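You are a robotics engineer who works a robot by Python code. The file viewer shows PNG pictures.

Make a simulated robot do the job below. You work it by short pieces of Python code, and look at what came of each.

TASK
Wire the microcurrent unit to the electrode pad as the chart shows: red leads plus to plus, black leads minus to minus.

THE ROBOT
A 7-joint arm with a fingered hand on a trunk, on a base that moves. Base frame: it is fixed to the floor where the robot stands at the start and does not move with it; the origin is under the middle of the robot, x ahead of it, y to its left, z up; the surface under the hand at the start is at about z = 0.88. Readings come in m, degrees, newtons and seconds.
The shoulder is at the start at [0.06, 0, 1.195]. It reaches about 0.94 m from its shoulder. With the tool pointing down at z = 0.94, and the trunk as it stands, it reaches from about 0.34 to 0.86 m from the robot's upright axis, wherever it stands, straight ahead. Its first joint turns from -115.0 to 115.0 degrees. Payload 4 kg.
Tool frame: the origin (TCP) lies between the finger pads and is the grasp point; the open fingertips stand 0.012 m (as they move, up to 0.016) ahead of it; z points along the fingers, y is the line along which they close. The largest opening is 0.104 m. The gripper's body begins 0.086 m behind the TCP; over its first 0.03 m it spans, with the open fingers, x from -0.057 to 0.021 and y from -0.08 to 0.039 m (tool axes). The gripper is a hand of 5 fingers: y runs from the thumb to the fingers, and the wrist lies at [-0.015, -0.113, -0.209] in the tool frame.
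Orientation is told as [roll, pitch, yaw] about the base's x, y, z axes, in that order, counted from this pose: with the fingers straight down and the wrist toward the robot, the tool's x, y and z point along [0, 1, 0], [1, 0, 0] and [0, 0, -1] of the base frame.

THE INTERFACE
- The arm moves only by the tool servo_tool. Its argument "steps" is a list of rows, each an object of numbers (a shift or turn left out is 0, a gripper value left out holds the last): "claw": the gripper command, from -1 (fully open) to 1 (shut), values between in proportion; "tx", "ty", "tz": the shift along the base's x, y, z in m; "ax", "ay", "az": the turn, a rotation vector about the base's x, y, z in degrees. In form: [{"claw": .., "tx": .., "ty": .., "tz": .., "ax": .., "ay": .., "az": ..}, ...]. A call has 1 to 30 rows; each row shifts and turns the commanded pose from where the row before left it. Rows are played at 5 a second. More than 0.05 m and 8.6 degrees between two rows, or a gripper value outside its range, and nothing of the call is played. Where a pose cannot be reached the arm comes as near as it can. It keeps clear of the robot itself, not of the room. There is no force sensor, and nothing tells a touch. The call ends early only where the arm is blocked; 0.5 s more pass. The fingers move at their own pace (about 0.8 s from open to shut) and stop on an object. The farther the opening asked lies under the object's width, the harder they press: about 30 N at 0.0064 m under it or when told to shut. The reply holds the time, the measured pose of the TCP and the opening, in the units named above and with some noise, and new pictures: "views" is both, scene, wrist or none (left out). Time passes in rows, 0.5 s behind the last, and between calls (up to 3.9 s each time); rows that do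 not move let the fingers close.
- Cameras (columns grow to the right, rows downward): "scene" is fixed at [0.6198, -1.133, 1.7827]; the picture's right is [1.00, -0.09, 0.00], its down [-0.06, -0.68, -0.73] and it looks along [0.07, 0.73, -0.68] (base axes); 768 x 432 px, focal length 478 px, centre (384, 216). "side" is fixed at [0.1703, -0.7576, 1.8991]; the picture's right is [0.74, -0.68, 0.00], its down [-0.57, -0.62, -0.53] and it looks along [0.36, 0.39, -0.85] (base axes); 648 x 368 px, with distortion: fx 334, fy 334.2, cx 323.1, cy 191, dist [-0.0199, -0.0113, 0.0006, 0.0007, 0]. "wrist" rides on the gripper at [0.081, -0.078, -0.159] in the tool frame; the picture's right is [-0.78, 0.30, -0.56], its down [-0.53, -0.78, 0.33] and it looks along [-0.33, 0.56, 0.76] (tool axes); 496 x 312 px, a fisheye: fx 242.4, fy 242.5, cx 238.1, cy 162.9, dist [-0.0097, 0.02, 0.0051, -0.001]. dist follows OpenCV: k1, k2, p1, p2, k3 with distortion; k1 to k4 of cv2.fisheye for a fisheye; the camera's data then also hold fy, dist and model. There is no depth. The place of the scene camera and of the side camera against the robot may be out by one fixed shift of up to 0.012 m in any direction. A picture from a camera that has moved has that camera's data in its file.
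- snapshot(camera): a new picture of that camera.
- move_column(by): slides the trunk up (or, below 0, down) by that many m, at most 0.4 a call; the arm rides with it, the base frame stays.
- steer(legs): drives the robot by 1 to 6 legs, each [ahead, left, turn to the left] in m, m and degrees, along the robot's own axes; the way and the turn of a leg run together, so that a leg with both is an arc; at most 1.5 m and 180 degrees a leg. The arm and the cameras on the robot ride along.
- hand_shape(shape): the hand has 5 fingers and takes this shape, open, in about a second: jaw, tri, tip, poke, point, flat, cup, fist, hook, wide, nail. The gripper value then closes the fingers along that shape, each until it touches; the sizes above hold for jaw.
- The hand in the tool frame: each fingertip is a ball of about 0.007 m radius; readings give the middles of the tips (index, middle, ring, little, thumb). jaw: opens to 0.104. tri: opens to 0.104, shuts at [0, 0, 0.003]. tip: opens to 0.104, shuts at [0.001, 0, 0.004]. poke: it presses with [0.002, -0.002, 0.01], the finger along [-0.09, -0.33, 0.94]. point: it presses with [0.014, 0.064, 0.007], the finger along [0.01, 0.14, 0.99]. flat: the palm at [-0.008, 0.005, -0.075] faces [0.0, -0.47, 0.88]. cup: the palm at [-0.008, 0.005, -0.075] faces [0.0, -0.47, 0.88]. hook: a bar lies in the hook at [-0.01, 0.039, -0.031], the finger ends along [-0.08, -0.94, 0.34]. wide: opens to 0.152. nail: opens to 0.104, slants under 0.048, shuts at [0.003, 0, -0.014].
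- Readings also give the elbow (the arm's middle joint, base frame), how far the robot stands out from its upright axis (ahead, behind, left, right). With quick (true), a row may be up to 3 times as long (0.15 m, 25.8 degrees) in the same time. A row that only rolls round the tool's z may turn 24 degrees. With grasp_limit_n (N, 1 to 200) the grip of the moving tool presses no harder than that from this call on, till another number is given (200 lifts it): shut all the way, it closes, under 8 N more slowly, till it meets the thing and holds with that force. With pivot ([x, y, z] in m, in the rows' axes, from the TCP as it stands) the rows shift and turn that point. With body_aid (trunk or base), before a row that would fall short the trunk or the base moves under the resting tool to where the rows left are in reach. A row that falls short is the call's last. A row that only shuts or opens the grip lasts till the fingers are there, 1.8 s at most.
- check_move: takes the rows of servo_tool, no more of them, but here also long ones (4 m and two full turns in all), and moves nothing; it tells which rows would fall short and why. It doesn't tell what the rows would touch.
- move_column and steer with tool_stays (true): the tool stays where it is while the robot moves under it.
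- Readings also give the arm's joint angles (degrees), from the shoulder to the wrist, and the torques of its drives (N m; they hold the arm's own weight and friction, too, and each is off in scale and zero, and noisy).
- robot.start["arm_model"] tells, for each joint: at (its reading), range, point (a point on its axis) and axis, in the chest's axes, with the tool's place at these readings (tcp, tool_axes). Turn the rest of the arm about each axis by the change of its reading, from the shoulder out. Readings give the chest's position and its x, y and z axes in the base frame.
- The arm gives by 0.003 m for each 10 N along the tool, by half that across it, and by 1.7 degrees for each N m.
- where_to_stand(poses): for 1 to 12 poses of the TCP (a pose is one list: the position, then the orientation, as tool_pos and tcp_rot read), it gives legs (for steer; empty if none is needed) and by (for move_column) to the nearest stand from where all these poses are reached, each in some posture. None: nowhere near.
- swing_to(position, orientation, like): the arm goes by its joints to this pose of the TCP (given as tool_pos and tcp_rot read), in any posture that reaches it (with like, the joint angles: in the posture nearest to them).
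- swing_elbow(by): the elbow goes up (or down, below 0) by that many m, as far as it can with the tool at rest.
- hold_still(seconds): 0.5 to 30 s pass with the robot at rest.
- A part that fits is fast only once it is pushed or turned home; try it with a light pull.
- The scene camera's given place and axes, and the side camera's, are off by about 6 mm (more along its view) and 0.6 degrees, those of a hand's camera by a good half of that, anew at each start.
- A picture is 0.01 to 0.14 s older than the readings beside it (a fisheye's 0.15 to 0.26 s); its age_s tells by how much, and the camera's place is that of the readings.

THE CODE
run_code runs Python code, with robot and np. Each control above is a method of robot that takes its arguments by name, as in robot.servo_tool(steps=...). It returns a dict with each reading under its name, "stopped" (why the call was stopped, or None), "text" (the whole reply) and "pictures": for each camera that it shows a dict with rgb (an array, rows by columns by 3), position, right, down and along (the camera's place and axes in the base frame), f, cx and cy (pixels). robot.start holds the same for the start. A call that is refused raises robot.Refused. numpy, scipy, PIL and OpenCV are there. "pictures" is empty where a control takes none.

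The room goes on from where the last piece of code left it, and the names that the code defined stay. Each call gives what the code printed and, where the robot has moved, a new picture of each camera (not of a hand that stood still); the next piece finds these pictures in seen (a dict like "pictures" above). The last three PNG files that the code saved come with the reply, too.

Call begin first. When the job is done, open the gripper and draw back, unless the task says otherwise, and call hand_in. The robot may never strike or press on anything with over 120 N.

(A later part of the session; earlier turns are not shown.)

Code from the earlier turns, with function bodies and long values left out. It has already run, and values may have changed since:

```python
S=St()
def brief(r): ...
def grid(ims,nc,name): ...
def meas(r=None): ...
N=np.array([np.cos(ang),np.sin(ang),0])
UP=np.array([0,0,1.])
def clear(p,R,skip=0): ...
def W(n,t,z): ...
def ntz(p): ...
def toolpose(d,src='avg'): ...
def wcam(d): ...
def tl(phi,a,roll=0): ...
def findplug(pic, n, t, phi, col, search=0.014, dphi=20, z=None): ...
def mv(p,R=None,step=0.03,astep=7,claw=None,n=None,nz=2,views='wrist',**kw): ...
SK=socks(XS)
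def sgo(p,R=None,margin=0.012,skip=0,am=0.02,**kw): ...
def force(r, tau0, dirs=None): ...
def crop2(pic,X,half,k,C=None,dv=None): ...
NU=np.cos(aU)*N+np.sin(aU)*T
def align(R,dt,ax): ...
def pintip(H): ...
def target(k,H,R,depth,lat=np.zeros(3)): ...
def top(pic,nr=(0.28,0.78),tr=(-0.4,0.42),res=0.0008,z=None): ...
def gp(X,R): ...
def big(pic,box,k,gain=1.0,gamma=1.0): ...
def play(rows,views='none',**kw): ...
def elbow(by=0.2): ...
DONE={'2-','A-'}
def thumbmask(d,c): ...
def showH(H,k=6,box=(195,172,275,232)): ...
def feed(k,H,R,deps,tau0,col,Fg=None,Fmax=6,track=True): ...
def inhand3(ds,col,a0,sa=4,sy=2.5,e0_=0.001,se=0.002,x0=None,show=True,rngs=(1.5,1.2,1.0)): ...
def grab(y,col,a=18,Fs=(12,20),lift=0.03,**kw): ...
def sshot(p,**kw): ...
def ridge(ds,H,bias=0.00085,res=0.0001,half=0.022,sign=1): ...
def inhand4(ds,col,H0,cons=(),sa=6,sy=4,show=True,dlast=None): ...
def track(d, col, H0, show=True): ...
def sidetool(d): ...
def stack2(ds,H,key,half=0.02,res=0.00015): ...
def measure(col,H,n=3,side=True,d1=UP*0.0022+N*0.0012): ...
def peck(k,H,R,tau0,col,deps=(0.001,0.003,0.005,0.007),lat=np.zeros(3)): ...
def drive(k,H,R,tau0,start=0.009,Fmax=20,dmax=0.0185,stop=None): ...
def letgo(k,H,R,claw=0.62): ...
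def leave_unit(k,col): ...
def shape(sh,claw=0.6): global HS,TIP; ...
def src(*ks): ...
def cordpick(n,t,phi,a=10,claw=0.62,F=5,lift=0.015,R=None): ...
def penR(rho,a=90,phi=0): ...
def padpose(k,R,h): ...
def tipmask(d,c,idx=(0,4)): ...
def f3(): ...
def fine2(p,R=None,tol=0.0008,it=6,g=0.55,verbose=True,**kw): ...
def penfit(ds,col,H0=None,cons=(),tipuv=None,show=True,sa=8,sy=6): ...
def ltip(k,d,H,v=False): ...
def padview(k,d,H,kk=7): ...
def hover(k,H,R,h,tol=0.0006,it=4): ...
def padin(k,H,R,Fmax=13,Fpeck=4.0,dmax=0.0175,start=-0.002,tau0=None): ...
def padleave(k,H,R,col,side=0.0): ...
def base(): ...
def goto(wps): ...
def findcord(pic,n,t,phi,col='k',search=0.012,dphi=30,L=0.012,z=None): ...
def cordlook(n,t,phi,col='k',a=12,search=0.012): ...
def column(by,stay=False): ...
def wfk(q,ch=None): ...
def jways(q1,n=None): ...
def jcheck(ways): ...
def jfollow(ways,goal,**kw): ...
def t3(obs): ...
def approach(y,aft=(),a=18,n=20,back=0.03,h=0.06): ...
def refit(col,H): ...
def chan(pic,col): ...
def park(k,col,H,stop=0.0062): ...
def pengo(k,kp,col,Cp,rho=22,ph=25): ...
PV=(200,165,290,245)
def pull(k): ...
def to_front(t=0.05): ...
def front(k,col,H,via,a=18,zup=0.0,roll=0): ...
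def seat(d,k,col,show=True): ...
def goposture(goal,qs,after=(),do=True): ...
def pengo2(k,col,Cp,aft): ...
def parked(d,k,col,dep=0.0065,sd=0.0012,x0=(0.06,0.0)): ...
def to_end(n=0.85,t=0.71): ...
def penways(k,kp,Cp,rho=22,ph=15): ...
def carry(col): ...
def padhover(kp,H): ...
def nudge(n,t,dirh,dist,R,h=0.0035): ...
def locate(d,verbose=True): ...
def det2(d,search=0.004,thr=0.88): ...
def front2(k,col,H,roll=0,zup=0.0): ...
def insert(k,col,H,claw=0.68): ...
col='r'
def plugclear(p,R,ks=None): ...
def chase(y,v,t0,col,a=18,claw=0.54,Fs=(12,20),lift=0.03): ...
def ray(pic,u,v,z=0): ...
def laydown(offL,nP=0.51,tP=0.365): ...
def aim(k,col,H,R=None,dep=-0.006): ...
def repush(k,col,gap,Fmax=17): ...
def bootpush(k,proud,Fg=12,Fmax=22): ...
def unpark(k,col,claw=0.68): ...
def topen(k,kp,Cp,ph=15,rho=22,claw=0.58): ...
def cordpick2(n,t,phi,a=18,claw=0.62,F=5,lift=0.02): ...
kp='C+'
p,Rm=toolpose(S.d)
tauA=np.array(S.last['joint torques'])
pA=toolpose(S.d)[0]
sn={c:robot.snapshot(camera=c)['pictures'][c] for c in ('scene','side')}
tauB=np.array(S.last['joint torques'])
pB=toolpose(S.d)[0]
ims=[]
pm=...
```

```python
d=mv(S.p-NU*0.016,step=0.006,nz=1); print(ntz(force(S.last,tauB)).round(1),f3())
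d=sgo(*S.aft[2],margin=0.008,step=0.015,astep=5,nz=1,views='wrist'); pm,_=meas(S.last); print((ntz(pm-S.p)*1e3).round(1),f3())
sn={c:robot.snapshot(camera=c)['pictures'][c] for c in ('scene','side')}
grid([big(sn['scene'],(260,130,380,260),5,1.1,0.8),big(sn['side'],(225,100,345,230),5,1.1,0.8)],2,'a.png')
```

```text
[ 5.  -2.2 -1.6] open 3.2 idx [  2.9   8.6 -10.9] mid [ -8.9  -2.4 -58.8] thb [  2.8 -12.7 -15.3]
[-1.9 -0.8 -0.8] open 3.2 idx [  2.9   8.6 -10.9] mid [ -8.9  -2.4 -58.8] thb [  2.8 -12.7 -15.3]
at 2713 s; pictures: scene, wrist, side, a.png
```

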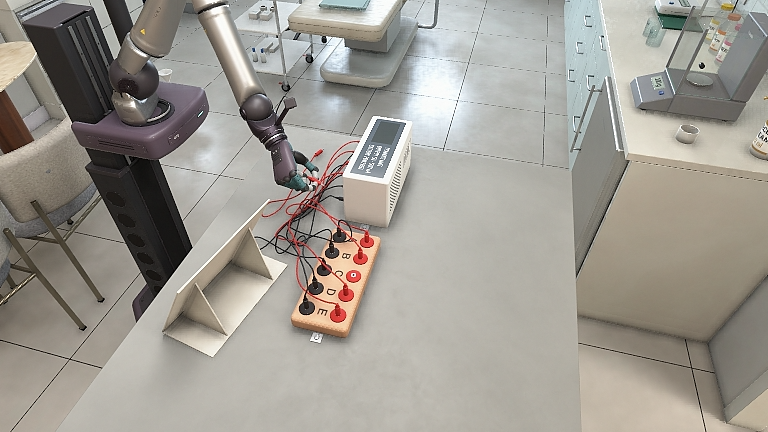

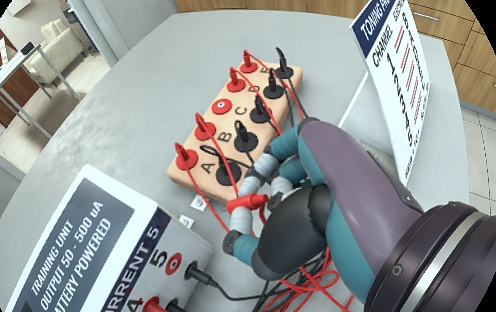

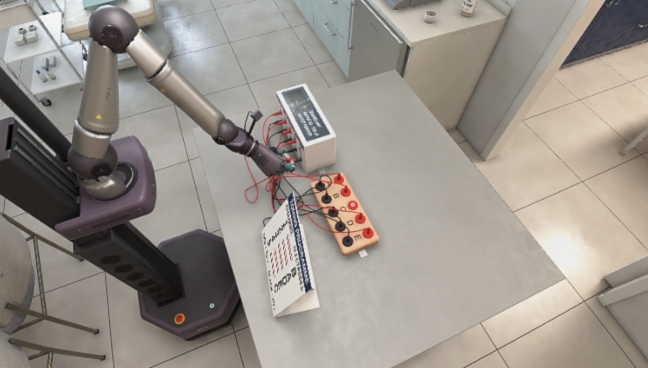

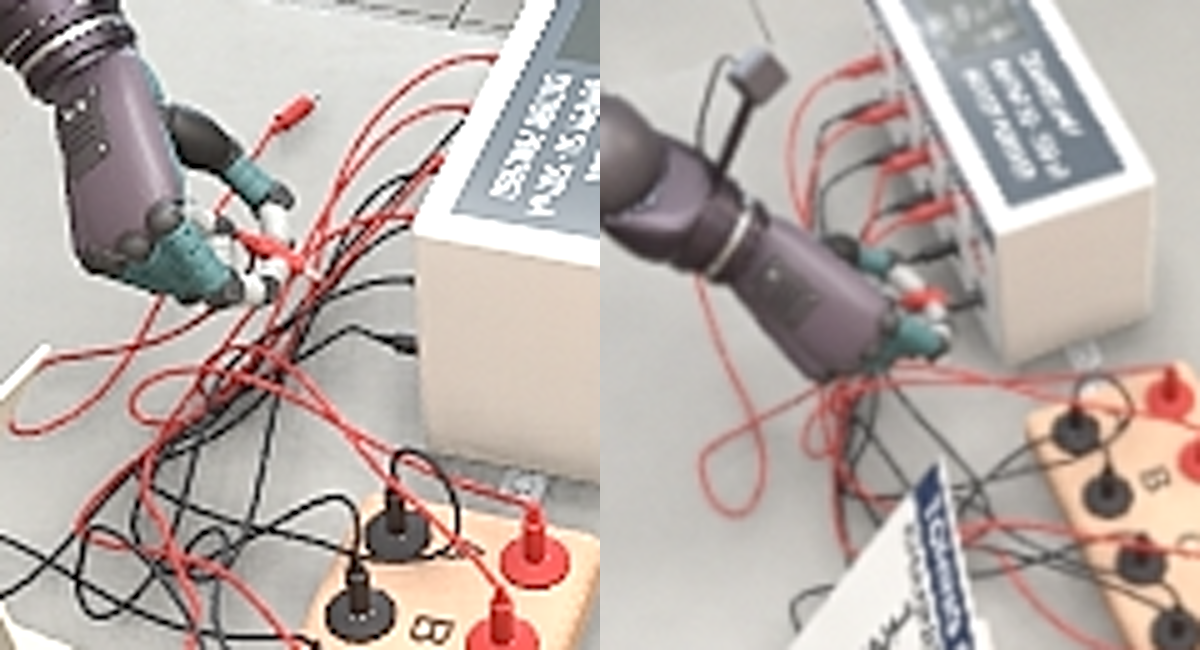

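```python
for w in S.aft[3:-1]: sgo(*w,margin=0.008,step=0.02,astep=6)
d=mv(S.p); print(f3()); H=penfit([d],col); showH(H,4,PV).save('a.png'); k=kp
Rr=align(S.R,H['d'],-UP); print(plugclear(target(k,H,Rr,0.016),Rr)); R=padhover(k,H); print(S.bias)
```

```text
open 2.8 idx [  2.9   8.6 -10.9] mid [ -8.9  -2.4 -58.8] thb [  2.8 -12.7 -15.3]
pen C [  2.8  -2.3 -11.9] a 87.0 yaw -2.7 sc 1.005 n 21 rms 0.17 tip [ 4.2 -3.6 14.8] [ 0.1  0.2 -0.4 -0.5  0.2  0.2]
{'D+': 0.005, 'B+': 0.006, 'D-': 0.033}
{'table': 0.048, 'unit': 0.075, 'pad': 0.007, 'chart': 0.1, 'chartback': 0.141} (array([ -4.1228,  78.2189, -48.5933,  53.1857,  21.2993,  34.3714,  44.4947]), 51.18574326242424, 0.079, np.float64(1.2242811482239368e-05))
hover err [ 1.6 -0.1 -0.7] [ 0.5 -0.5  1. ]
{'table': 0.227, 'unit': 0.106, 'pad': 0.186, 'chart': 0.11, 'chartback': 0.184}
open 2.8 idx [  2.9   8.6 -10.9] mid [ -8.9  -2.4 -58.8] thb [  2.8 -12.7 -15.3]
[0.0001 0.     0.    ]
at 2721 s; pictures: scene, wrist, side, a.png, b.png
```

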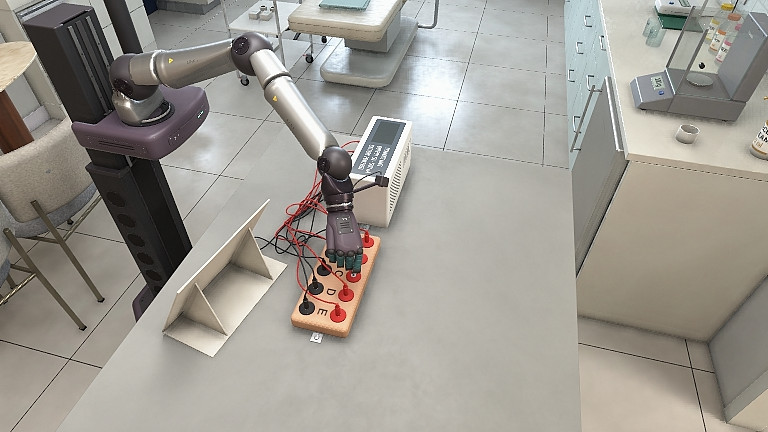

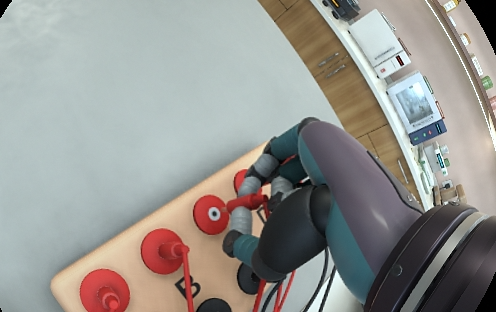

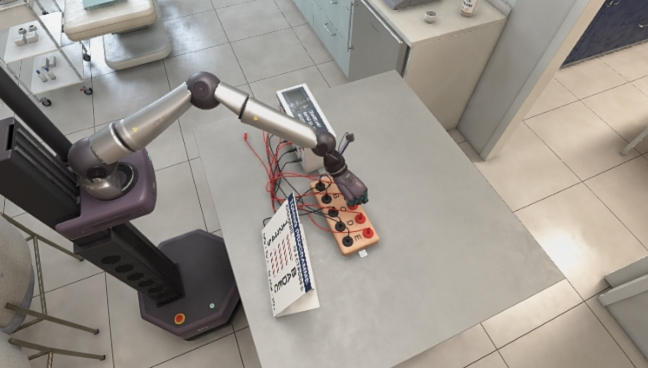

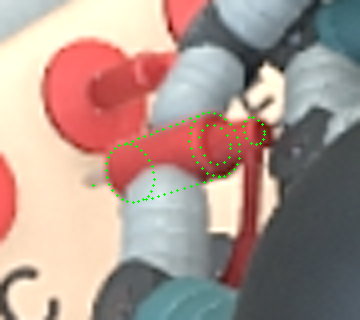

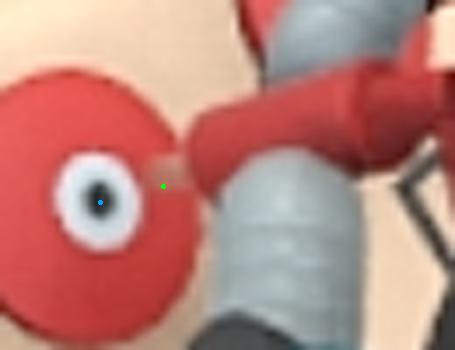

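```python
S.tgt=k; ds=[]
for i in range(3): d=mv(S.p,nz=0); locate(d); ds.append(d)
S.tgt=None
H3=penfit(ds,col,H0=H,tipuv=np.array([221.5,209.8])); print(pintip(H)*1e3,pintip(H3)*1e3)
H=H3; R=align(S.R,H['d'],-UP); print(plugclear(target(k,H,R,0.016),R)); i0=padview(k,d,H,7); d=hover(k,H,R,0.005,it=5)
grid([i0,padview(k,d,H,7)],2,'a.png')
```

```text
locate ['C+'] [ 0.  -0.1  0.1] [-0.  0. -0.] rms 0.00
  locate ['C+'] [ 0.  -0.1  0.1] [-0.  0. -0.] rms 0.00
  locate ['C+'] [ 0.  -0.1  0. ] [-0.  0. -0.] rms 0.00
pen C [  3.   -2.  -12.2] a 83.6 yaw -2.9 sc 0.987 n 24 rms 0.21 tip [ 5.9 -3.3 14.4] [-0.  -0.2 -0.8 -0.5 -0.6  0.1  0.2  0.1]
[ 4.187  -3.5658 14.8456] [ 5.9241 -3.3218 14.3628]
{'B+': 0.004, 'D+': 0.006, 'B-': 0.034}
hover err [-0.3 -0.9  0.2] [-0.3  0.2 -0.2]
at 2726 s; pictures: scene, wrist, side, a.png
```

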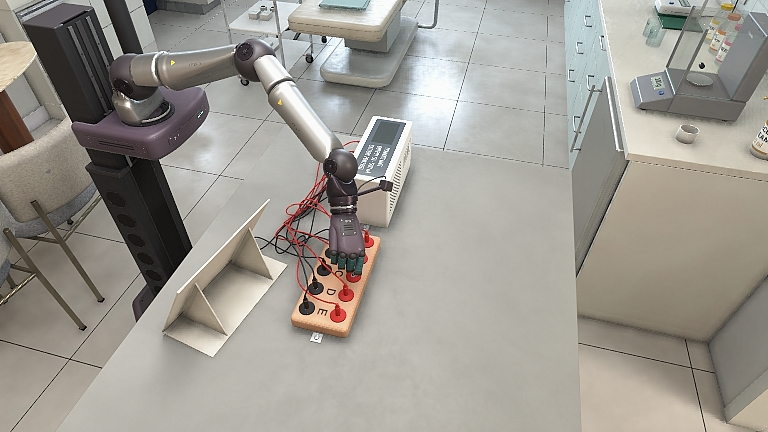

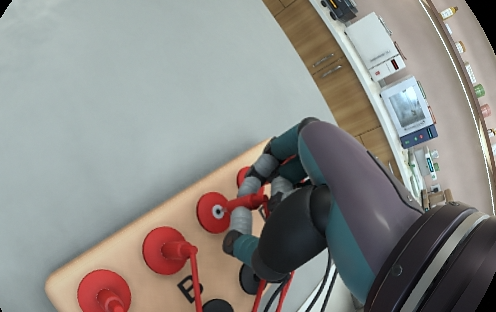

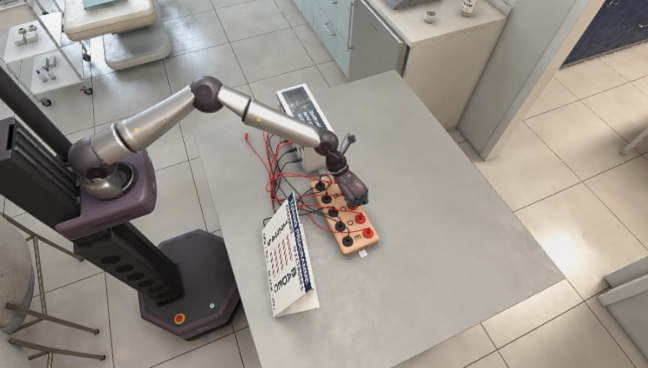

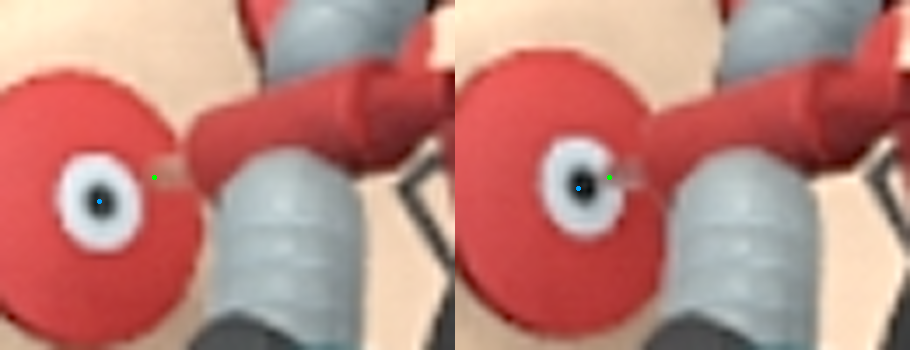

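```python
d=padin(k,H,R,Fmax=12.5)
```

```text
dep -2 z -2.4 lat [0.  0.1] F [-0.3 -0.   0.7] open 0.0028
dep 0 z 0.7 lat [-1.4  0.3] F [-0.2  0.2  0.9] open 0.0028
dep 2 z 1.9 lat [-0.2  0. ] F [-0.  -0.2  2.3] open 0.0028
dep 4 z 4.1 lat [-0.2 -0.4] F [ 0.5 -0.2  3. ] open 0.0028
dep 6 z 5.1 lat [ 0.5 -0.1] F [-0.7  0.2  4.4] open 0.0033
dep 8 z 7.4 lat [-0.1 -0.8] F [-0.7  0.1  3.6] open 0.0033
dep 10 z 8.3 lat [-0.  -0.1] F [-0.2 -1.2  4.5] open 0.0033
dep 12 z 8.9 lat [ 0.2 -0.3] F [-0.5 -0.8  7.3] open 0.0033
dep 14 z 10.6 lat [-0.1  0.3] F [-1.6  0.4  9.6] open 0.0036
dep 16 z 14.4 lat [0.9 0.3] F [-2.4  1.3  8.5] open 0.0035
dep 18 z 14.5 lat [-0.3  0.5] F [-1.4 -0.4  9.1] open 0.0035
dep 20 z 14.9 lat [-0.6  0.4] F [-1.4 -1.1 11.4] open 0.0035
dep 22 z 15.4 lat [-0.1  0.6] F [-2.4 -0.4 15.4] open 0.0039
at 2735 s; pictures: scene, wrist, side, a.png
```

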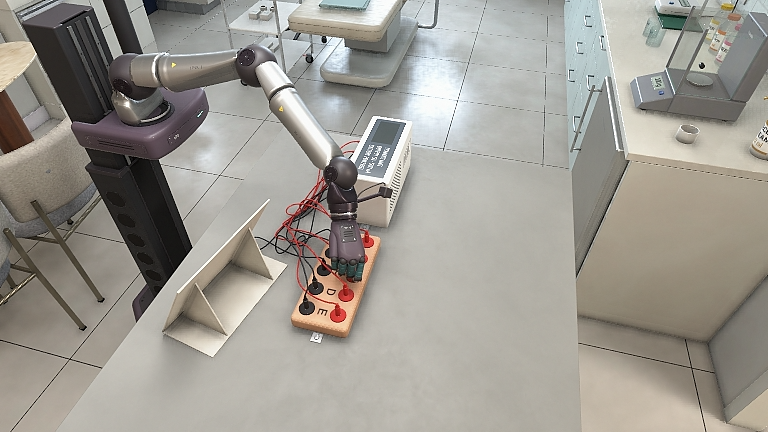

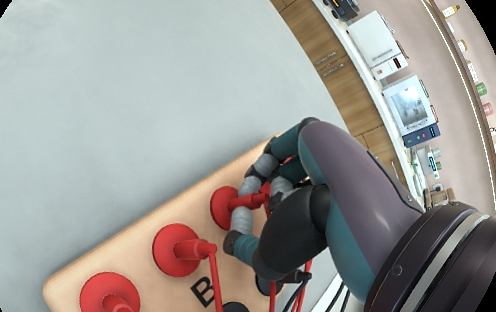

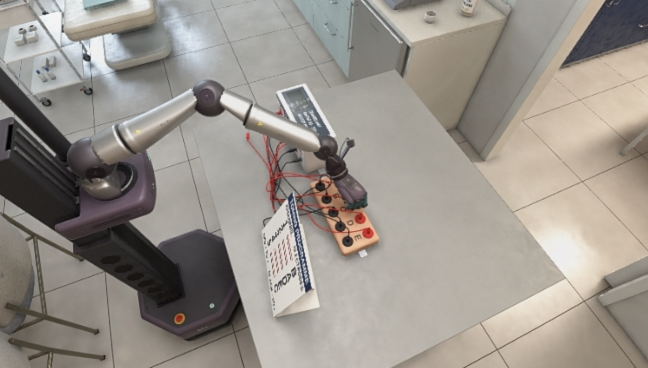

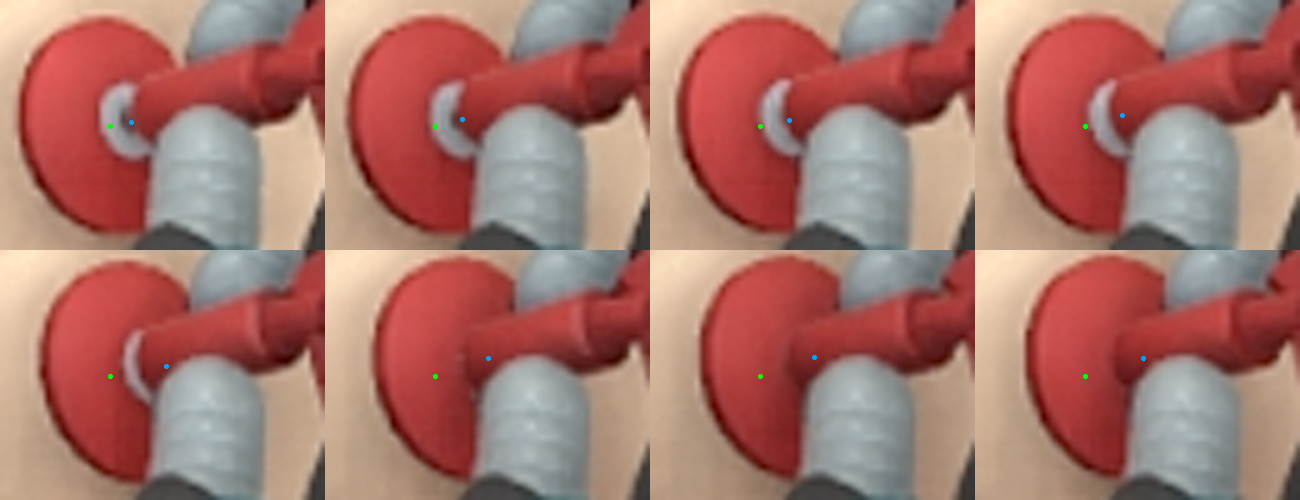

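```python
mv(target(k,H,R,S.dep-0.0075)+S.off,nz=0,views='none'); play([dict(claw=0.62)],grasp_limit_n=200)
mv(S.p+UP*0.03,step=0.01,nz=0,views='none'); d=mv(S.p+UP*0.04,step=0.012); DONE.add(k); S.bias=np.zeros(3); crop2(wcam(d),SK['C+'],70,5).save('a.png')
mv(S.p+UP*0.06,step=0.02,nz=0,views='none'); sgo(W(0.64,-0.08,1.12),tl(40,8)); sgo(W(0.48,0.10,1.10),tl(60,16)); d=mv(S.p); brief(S.last)
top(wcam(d),(0.28,0.66),(-0.1,0.42),0.0006).save('b.png')
```

```text
t 2746.0 pos [ 0.4854 -0.0606  1.0971] rot [16.1, 0.1, -49.4] open 0.0204 q [-63.6, 11.4, -62.6, 128.3, 6.2, 7.5, 34.5] stop None
at 2746 s; pictures: scene, wrist, side, a.png, b.png
```

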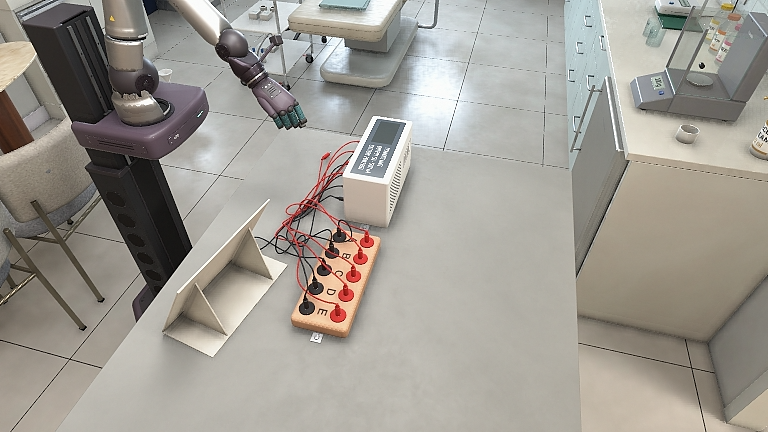

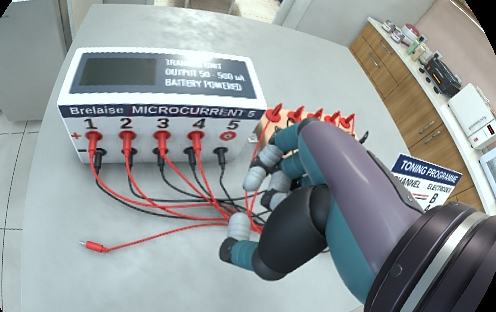

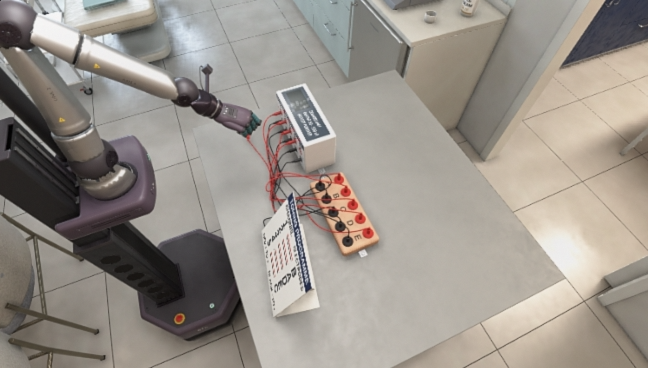

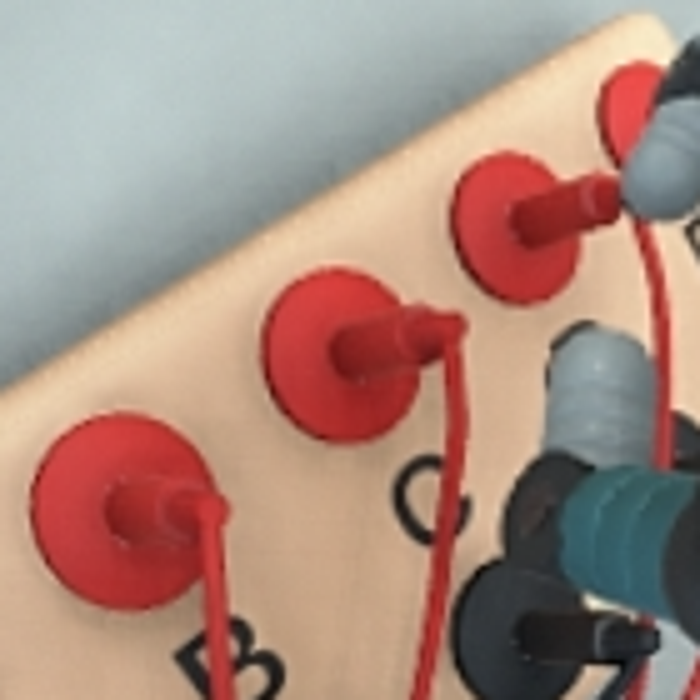

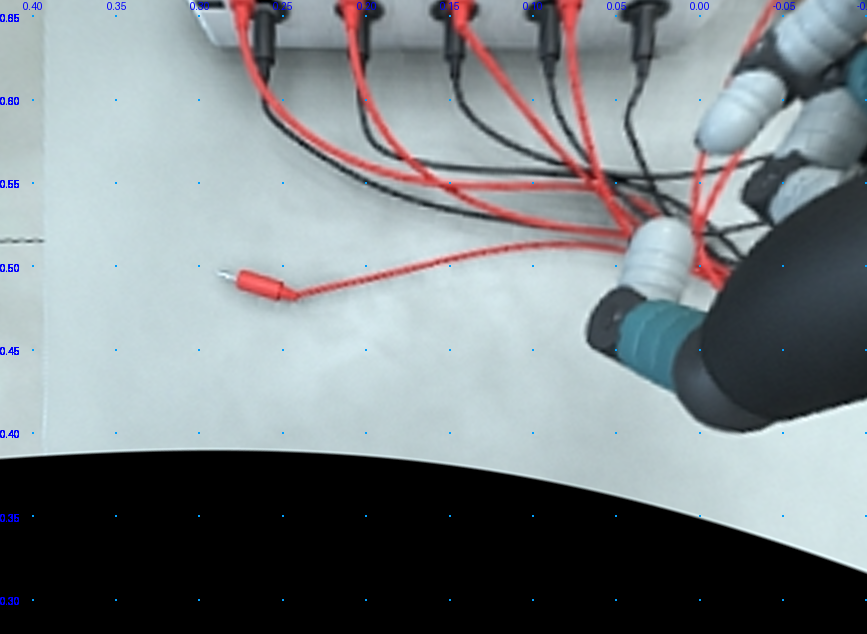

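```python
y=np.array([0.489,0.264,73.]); k='5+'; elbow(0.1); aft=[gp(SK[k]-N*0.10+UP*0.05,tl(8,18)),gp(SK[k]-N*0.015,tl(0,18))]
approach(y,aft,back=0.04,h=0.07)
for i in range(2):
    d=mv(S.p,nz=2); y,sc,nn,e=findplug(wcam(d),*y,'r',search=0.02,dphi=15); print(S.last['time'],y,sc)
```

```text
elbow [0.1166, 0.0584, 1.5357] [-32.7, 6.4, -28.7, 128.2, -41.0, 9.7, 78.9] None
{'table': 0.003, 'unit': 0.092, 'pad': 0.278, 'chart': 0.341, 'chartback': 0.385}
  49 [-40.  59. -44.  91.  -7.  33. 117.] margin 22 clear 0.095 err 0.0001 elbow 0.18 L 1.0
  49 [-39.  59. -42.  91.  -9.  34. 119.] margin 25 clear 0.095 err 0.0002 elbow 0.18 L 1.5
  48 [-44.  63. -50.  91.   5.  33. 109.] margin 25 clear 0.095 err 0.0002 elbow 0.16 L 1.3
t 2749.8 pos [0.5261 0.0569 0.9411] rot [17.8, 0.3, -36.6] open 0.0204 q [-65.7, 51.1, -50.0, 126.7, -32.9, -26.9, 99.2] stop None
2750.4 [ 0.4892  0.2639 72.4241] 0.98
2751.1 [ 0.4889  0.2639 72.3428] 0.97
at 2751 s; pictures: scene, wrist, side
```

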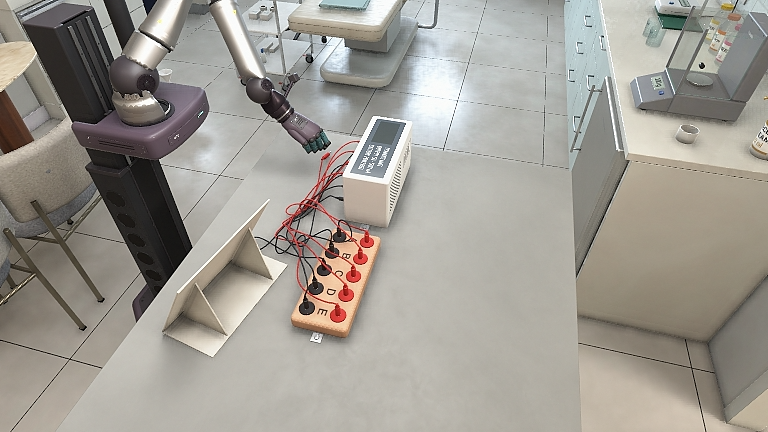

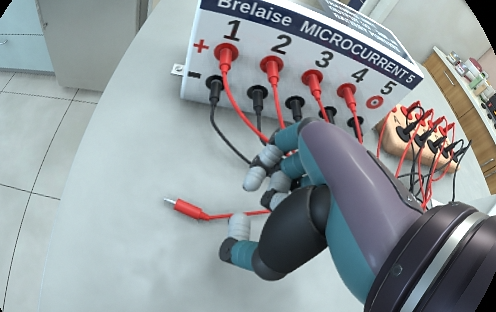

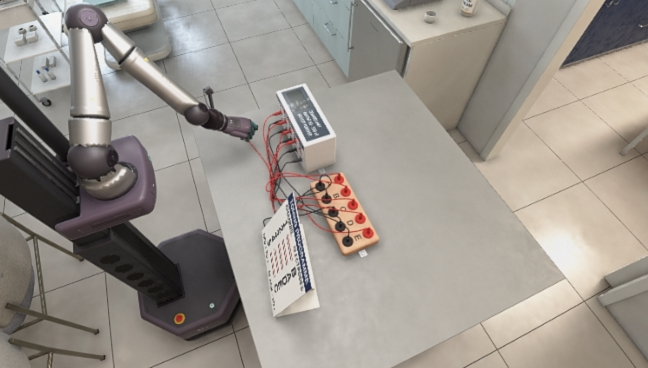

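```python
d,H=grab(y,col,search=0.012); brief(S.last)
d=sgo(*gp(W(0.455,0.23,0.975),tl(55,18)),margin=0.003,step=0.012,nz=1,views='wrist'); print(f3())
sn={c:robot.snapshot(camera=c)['pictures'][c] for c in ('scene','side')}
grid([big(sn['scene'],(260,110,380,240),5,1.1,0.8),big(sn['side'],(205,90,325,220),5,1.1,0.8)],2,'b.png')
```

```text
plug [ 0.4894  0.2642 72.447 ] 0.97 36 0.24
down z/F 2.7/0.9 0.9/1.1 0.9/0.8 0.2/1.0 -0.5/2.1 err [-1.3  0.8 -0.5]
open 0.0072 idx [0.0031, 0.0096, -0.0144] thb [0.0038, -0.0131, -0.0153] z -0.5
open 0.0054 idx [0.0037, 0.0094, -0.0141] thb [0.002, -0.0117, -0.0156]
inhand s 0.3 y -0.3 e 2.8 a 19.1 yaw -4.0 n 26 rms 0.25 tip [27.5 -3.5 -3.4] open 0.0054
t 2765.2 pos [0.5505 0.0873 0.9063] rot [17.8, 0.2, -37.1] open 0.0054 q [-67.5, 58.5, -46.4, 120.6, -26.6, -24.5, 101.4] stop None
open 5.4 idx [  3.7   9.4 -14.1] mid [ -7.8  -1.6 -58. ] thb [  2.  -11.7 -15.6]
at 2767 s; pictures: scene, wrist, side, a.png, b.png
```

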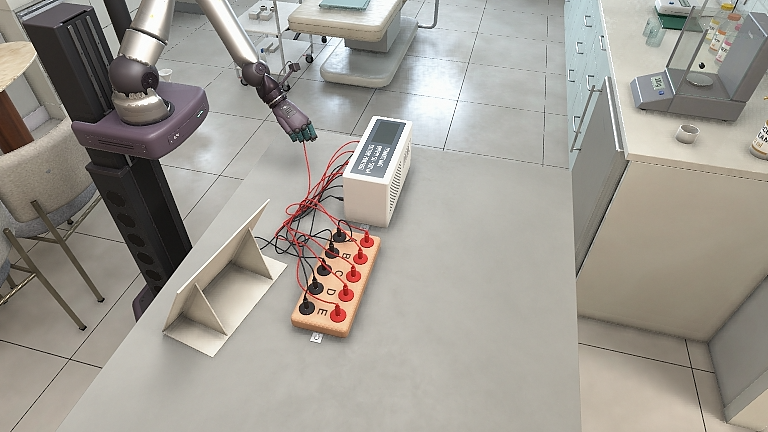

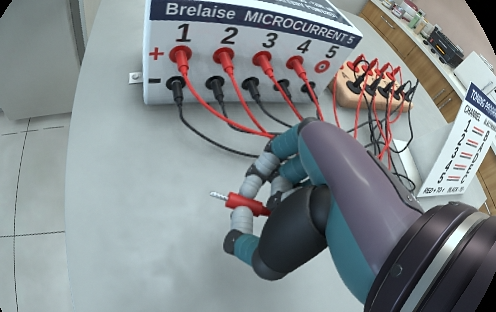

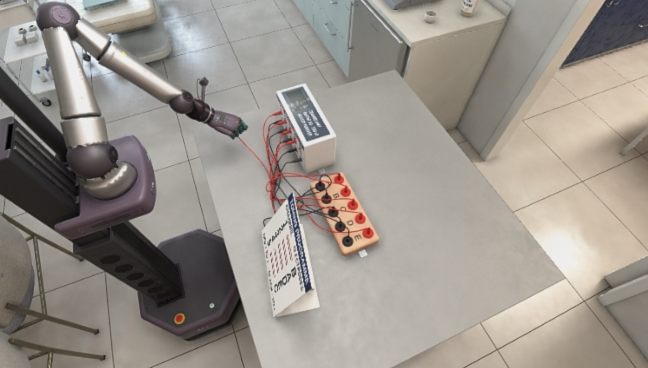

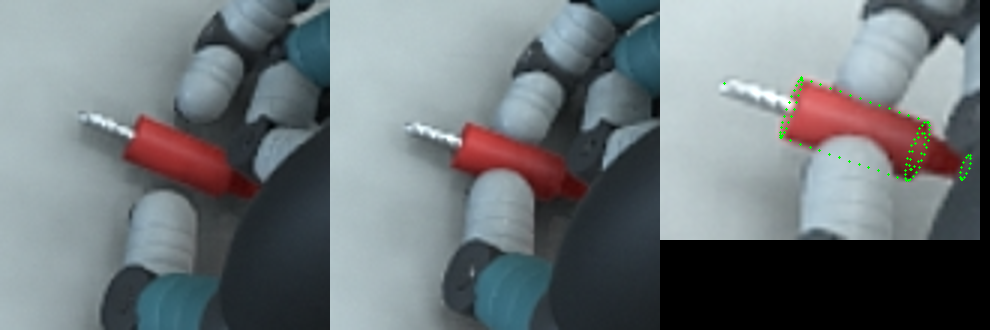

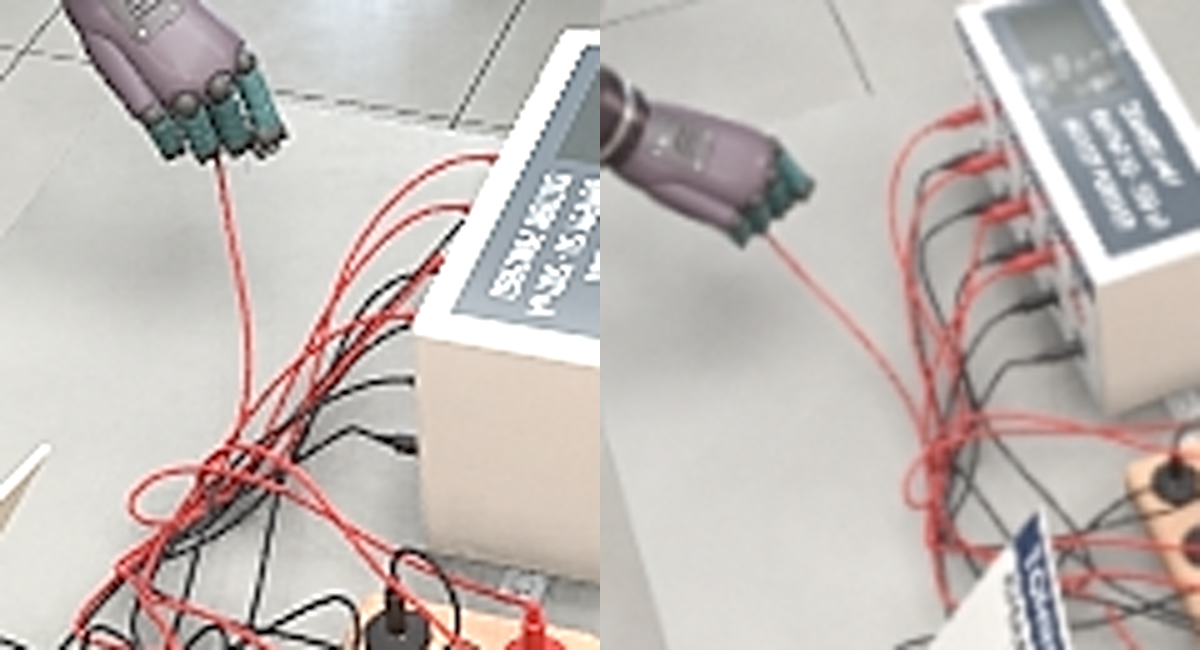

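```python
H=front2(k,col,H,roll=0); Rr=align(S.R,H['d'],NU); print(plugclear(target(k,H,Rr,0.016),Rr),clear(target(k,H,Rr,0.016),Rr,skip=2))
```

```text
48 [-41.  60. -45.  91.  -4.  33. 115.] margin 25 clear 0.095 err 0.0000 elbow 0.17 L 1.6
  48 [-39.  59. -43.  91.  -8.  33. 118.] margin 27 clear 0.095 err 0.0000 elbow 0.18 L 1.8
  48 [-38.  58. -41.  91. -11.  33. 120.] margin 27 clear 0.095 err 0.0001 elbow 0.18 L 1.8
t 2770.1 pos [ 0.5183 -0.1312  1.0037] rot [17.9, 0.1, -101.3] open 0.0054 q [-52.6, 45.5, -52.0, 112.5, -11.1, 23.2, 112.3] stop None
  track dC [1.1 0.2 0.5] da -0.1 dyaw 0.1 n 21 rms 0.61 dtip [1.1 0.3 0.4]
  track dC [0.6 0.1 0.3] da -0.2 dyaw 0.1 n 20 rms 0.70 dtip [0.7 0.1 0.2]
  ridge [(np.float64(0.5), 149), (np.float64(0.7), 144)]
fused C [  3.5  -0.8 -10.7] e 3.8 a 12.2 yaw -3.6 sc 0.996 n 19 rms 0.65 tip [29.6 -2.4 -5. ] [ 0.3  1.1 -1.6 -0.9  0.3 -0.2  0.4]
  ridge [(np.float64(-0.0), 131), (np.float64(-0.0), 169)]
fused C [ 3.2 -0.2 -9.7] e 5.0 a 7.8 yaw -4.0 sc 0.989 n 18 rms 0.67 tip [29.7 -2.  -6.1] [ 0.8  1.7 -0.9 -1.  -0.  -0.3  0.6]
open 5.4 idx [  3.7   9.4 -14.1] mid [ -7.8  -1.6 -58. ] thb [  2.  -11.7 -15.6]
t 2773.7 pos [ 0.5296 -0.1389  0.9575] rot [19.0, 0.2, -113.5] open 0.0054 q [-49.9, 55.9, -49.5, 105.4, -3.6, 29.0, 120.9] stop None
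{'4+': 0.005, '5-': 0.039, '4-': 0.044} {'table': 0.088, 'unit': -0.004, 'pad': 0.081, 'chart': 0.198, 'chartback': 0.225}
at 2774 s; pictures: scene, wrist, side, b.png
```

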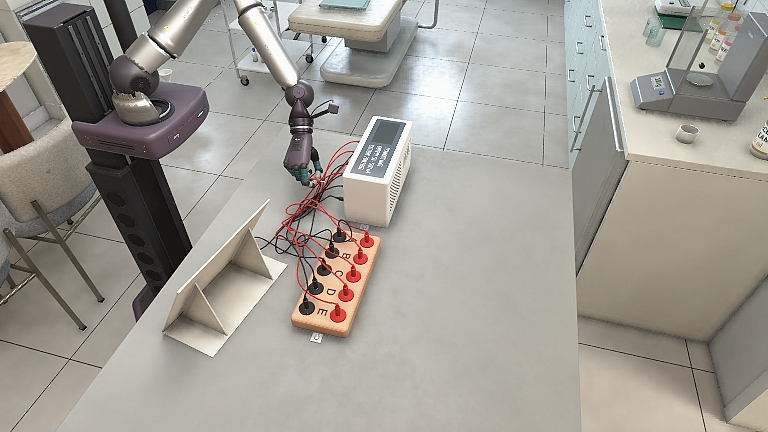

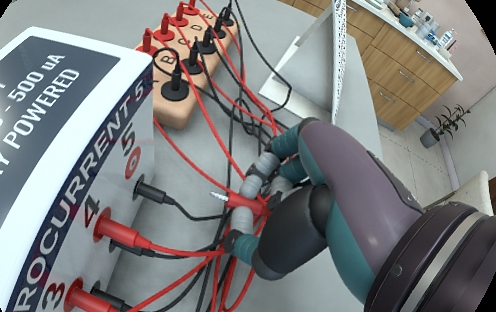

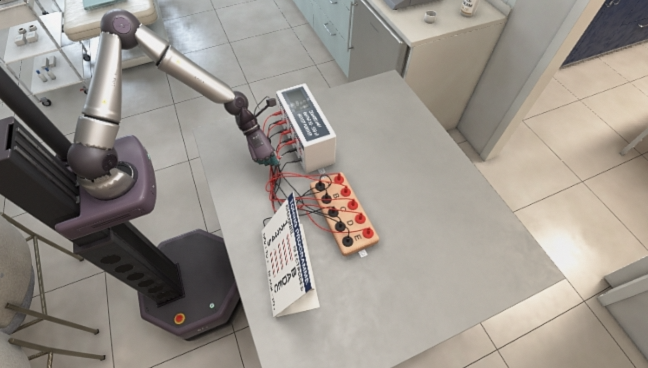

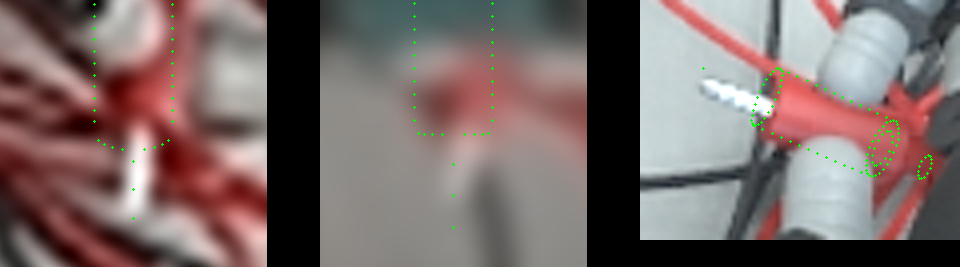

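```python
sgo(*gp(W(0.50,0.08,1.0),tl(5,18)),margin=0.003,step=0.02); sgo(*gp(W(0.42,0.16,0.985),tl(0,18)),margin=0.003,step=0.02); d=mv(S.p,nz=1); S.off=np.zeros(3)
H1=inhand3([d],col,19,sa=4); H=measure(col,H1); H=refit(col,H); grid(S.ims,3,'b.png'); print(f3()); brief(S.last)
```

```text
inhand s 0.6 y -0.4 e 1.0 a 21.0 yaw -0.9 n 27 rms 0.23 tip [28.5 -2.7 -3.6] open 0.0054
  track dC [-0. -0. -0.] da -0.0 dyaw 0.0 n 28 rms 0.18 dtip [-0.  0. -0.]
  ridge [(np.float64(0.3), 19), (np.float64(-0.6), 63)]
fused C [  3.3  -2.1 -12.9] e 1.4 a 21.3 yaw -0.8 sc 1.003 n 28 rms 0.19 tip [28.3 -2.4 -3.1] [-0.3 -0.1  0.1 -0.2  0.6 -0.8  0.3]
  ridge [(np.float64(0.8), 20), (np.float64(-0.0), 63)]
fused C [  3.3  -2.1 -12.9] e 1.3 a 21.3 yaw -0.7 sc 1.002 n 28 rms 0.18 tip [28.3 -2.5 -3.2] [-0.3 -0.1  0.  -0.2  0.6 -0.7  0.2]
open 5.4 idx [  3.7   9.4 -14.1] mid [ -7.8  -1.6 -58. ] thb [  2.7 -12.8 -14.7]
t 2779.2 pos [0.4508 0.0132 0.9729] rot [18.0, -0.1, -108.9] open 0.0054 q [-80.6, 49.6, -54.3, 120.4, -2.3, 35.4, 132.6] stop None
at 2779 s; pictures: scene, wrist, side, b.png
```

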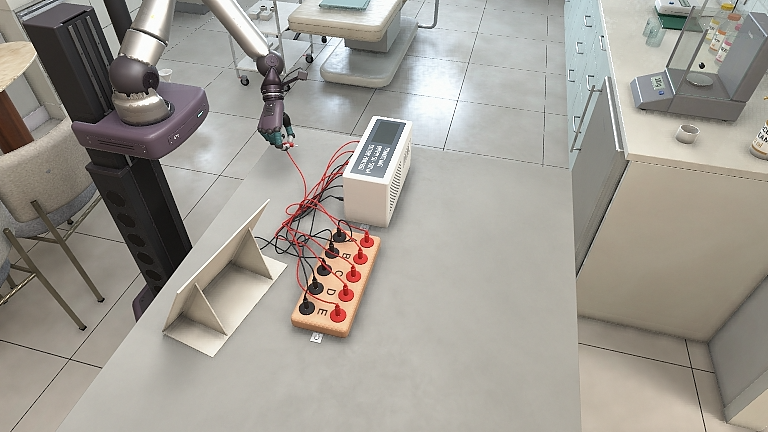

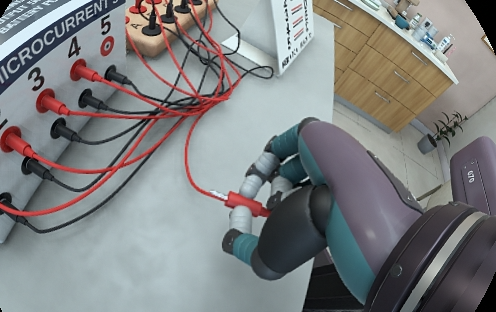

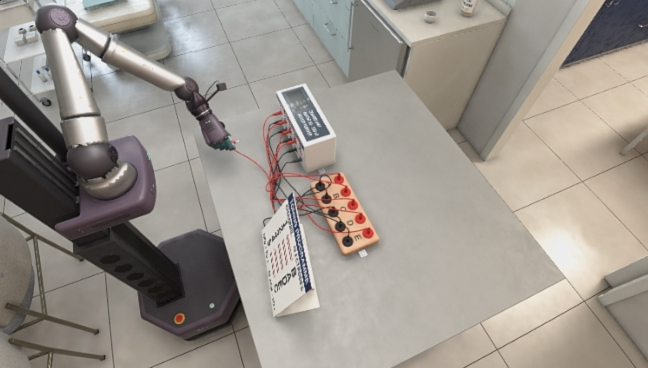

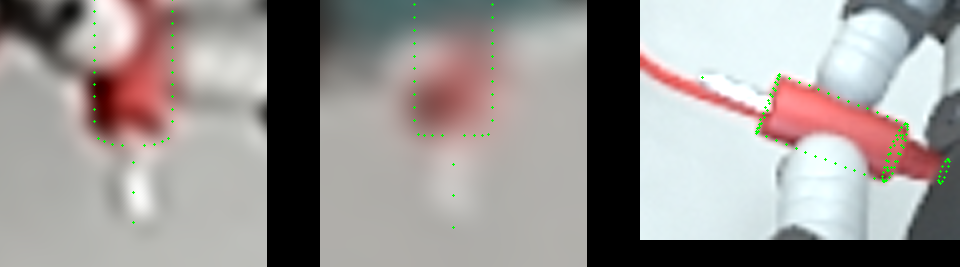

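```python
R=align(tl(0,18),H['d'],NU); sgo(target(k,H,R,-0.11,UP*0.03),R,margin=0.003,step=0.02); sgo(target(k,H,R,-0.045),R,margin=0.003,step=0.015)
print(plugclear(target(k,H,R,0.016),R),clear(target(k,H,R,0.016),R,skip=2)); print(insert(k,col,H))
```

```text
{'4+': 0.006, '5-': 0.035, '4-': 0.041} {'table': 0.085, 'unit': 0.004, 'pad': 0.077, 'chart': 0.19, 'chartback': 0.221}
  clear {'table': 0.085, 'unit': 0.008, 'pad': 0.077, 'chart': 0.189, 'chartback': 0.22}
  track dC [-0.1  0.  -0.1] da 0.0 dyaw -0.5 n 27 rms 0.29 dtip [-0.1 -0.3 -0. ]
aim [-3.2  0.8 -0.1]
[ 0.7  0.6 -0.6]/-0.1 [ 2.7 -0.1 -0.7]/1.2 [ 4.7 -0.2  0. ]/1.3 [ 6.6 -0.7  0.2]/2.7 open 4.7 idx [  4.4   8.5 -13.9] mid [ -7.8  -1.6 -58. ] thb [  1.9 -11.6 -15. ]
drive 6.7/3.6 7.8/6.0 9.1/8.1 10.3/10.4 12.3/11.5 12.7/13.4 14.8/15.6 open 0.0053
seat 5+ [-4.2 -0.4 -0.8] 35 0.36
True
at 2799 s; pictures: scene, wrist, side, b.png, a.png
```

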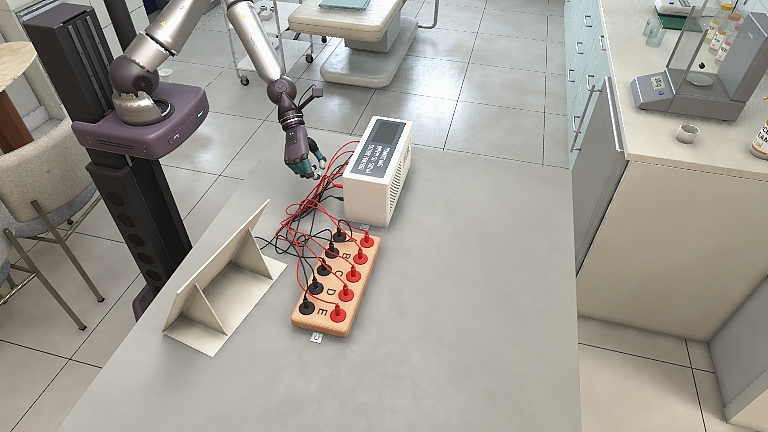

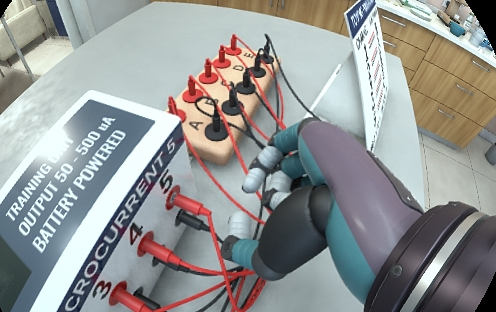

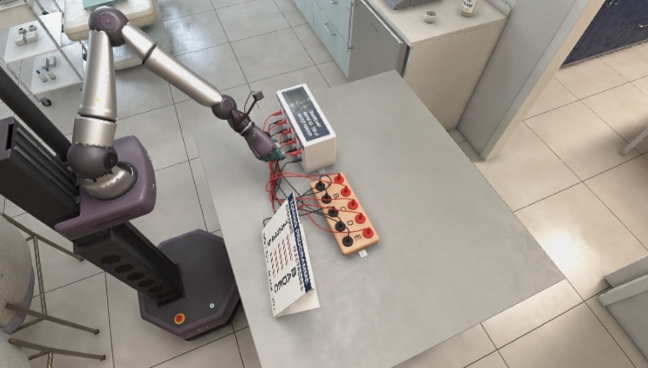

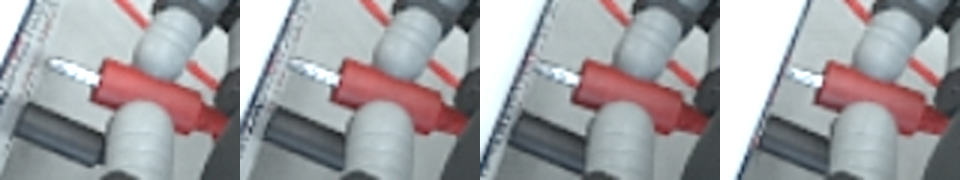

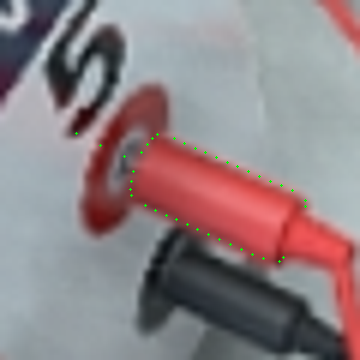

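```python
DONE.discard('5+'); g=bootpush(k,0.0042,Fmax=17); print(g)
```

```text
{'table': 0.085, 'unit': 0.017, 'pad': 0.079, 'chart': 0.187, 'chartback': 0.218} {'4+': 0.005, '5-': 0.036, '4-': 0.042}
  err [ 0.7 -1.9  0.1] [ 0.7 -1.1  0.7]
  err [ 1.4 -1.1  0.2] [ 1.  -0.7  0.6] [ 0.  -0.3  0.2]
open 1.8 idx [  4.1   6.1 -14. ] mid [ -7.9  -2.  -58.3] thb [  1.2 -10.7 -15.4]
h 37.7 lat [-0.  -1.1 -0.7] F [-3.6 -1.4 -2. ] open 0.7 idx [  4.8   5.4 -12.1] mid [ -7.9  -2.  -58.3] thb [  2.9 -10.4 -16.2]
h 34.9 lat [-0.  -0.7 -1.2] F [-4.2 -1.3 -2. ] open 0.7 idx [  4.8   5.4 -12.1] mid [ -7.9  -2.  -58.3] thb [  2.9 -10.4 -16.2]
h 33.8 lat [-0.  -1.  -0.9] F [-3.8 -1.4 -2.8] open 0.7 idx [  4.8   5.4 -12.1] mid [ -7.9  -2.  -58.3] thb [  2.9 -10.4 -16.2]
h 33.4 lat [-0.  -0.6 -0.6] F [-7.1 -1.3 -3.3] open 0.7 idx [  4.8   5.4 -12.1] mid [ -7.9  -2.  -58.3] thb [  2.9 -10.4 -16.2]
h 33.0 lat [-0.  -1.2 -0.4] F [-10.3  -0.4  -4.4] open 0.8 idx [  4.8   5.4 -12.1] mid [ -7.9  -2.  -58.3] thb [  2.9 -10.4 -16.2]
h 32.5 lat [-0.  -1.1 -0.1] F [-16.1   0.4  -4.2] open 1.5 idx [  4.8   5.4 -12.1] mid [ -7.9  -2.  -58.3] thb [  2.1 -10.6 -16.3]
h 31.0 lat [-0.  -1.6 -0.5] F [-16.8   1.4  -1.1] open 1.4 idx [  4.8   5.4 -12.1] mid [ -7.9  -2.  -58.3] thb [  0.8 -10.7 -16.6]
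h 30.3 lat [-0.  -1.6 -0.3] F [-18.8   0.4  -3.4] open 1.7 idx [  4.8   5.4 -12.1] mid [ -7.9  -2.  -58.3] thb [  0.   -9.7 -17. ]
seat 5+ [-0.8 -0.2  0.1] 27 0.25
-0.0008480908511276957
at 2819 s; pictures: scene, wrist, side, b.png, a.png
```

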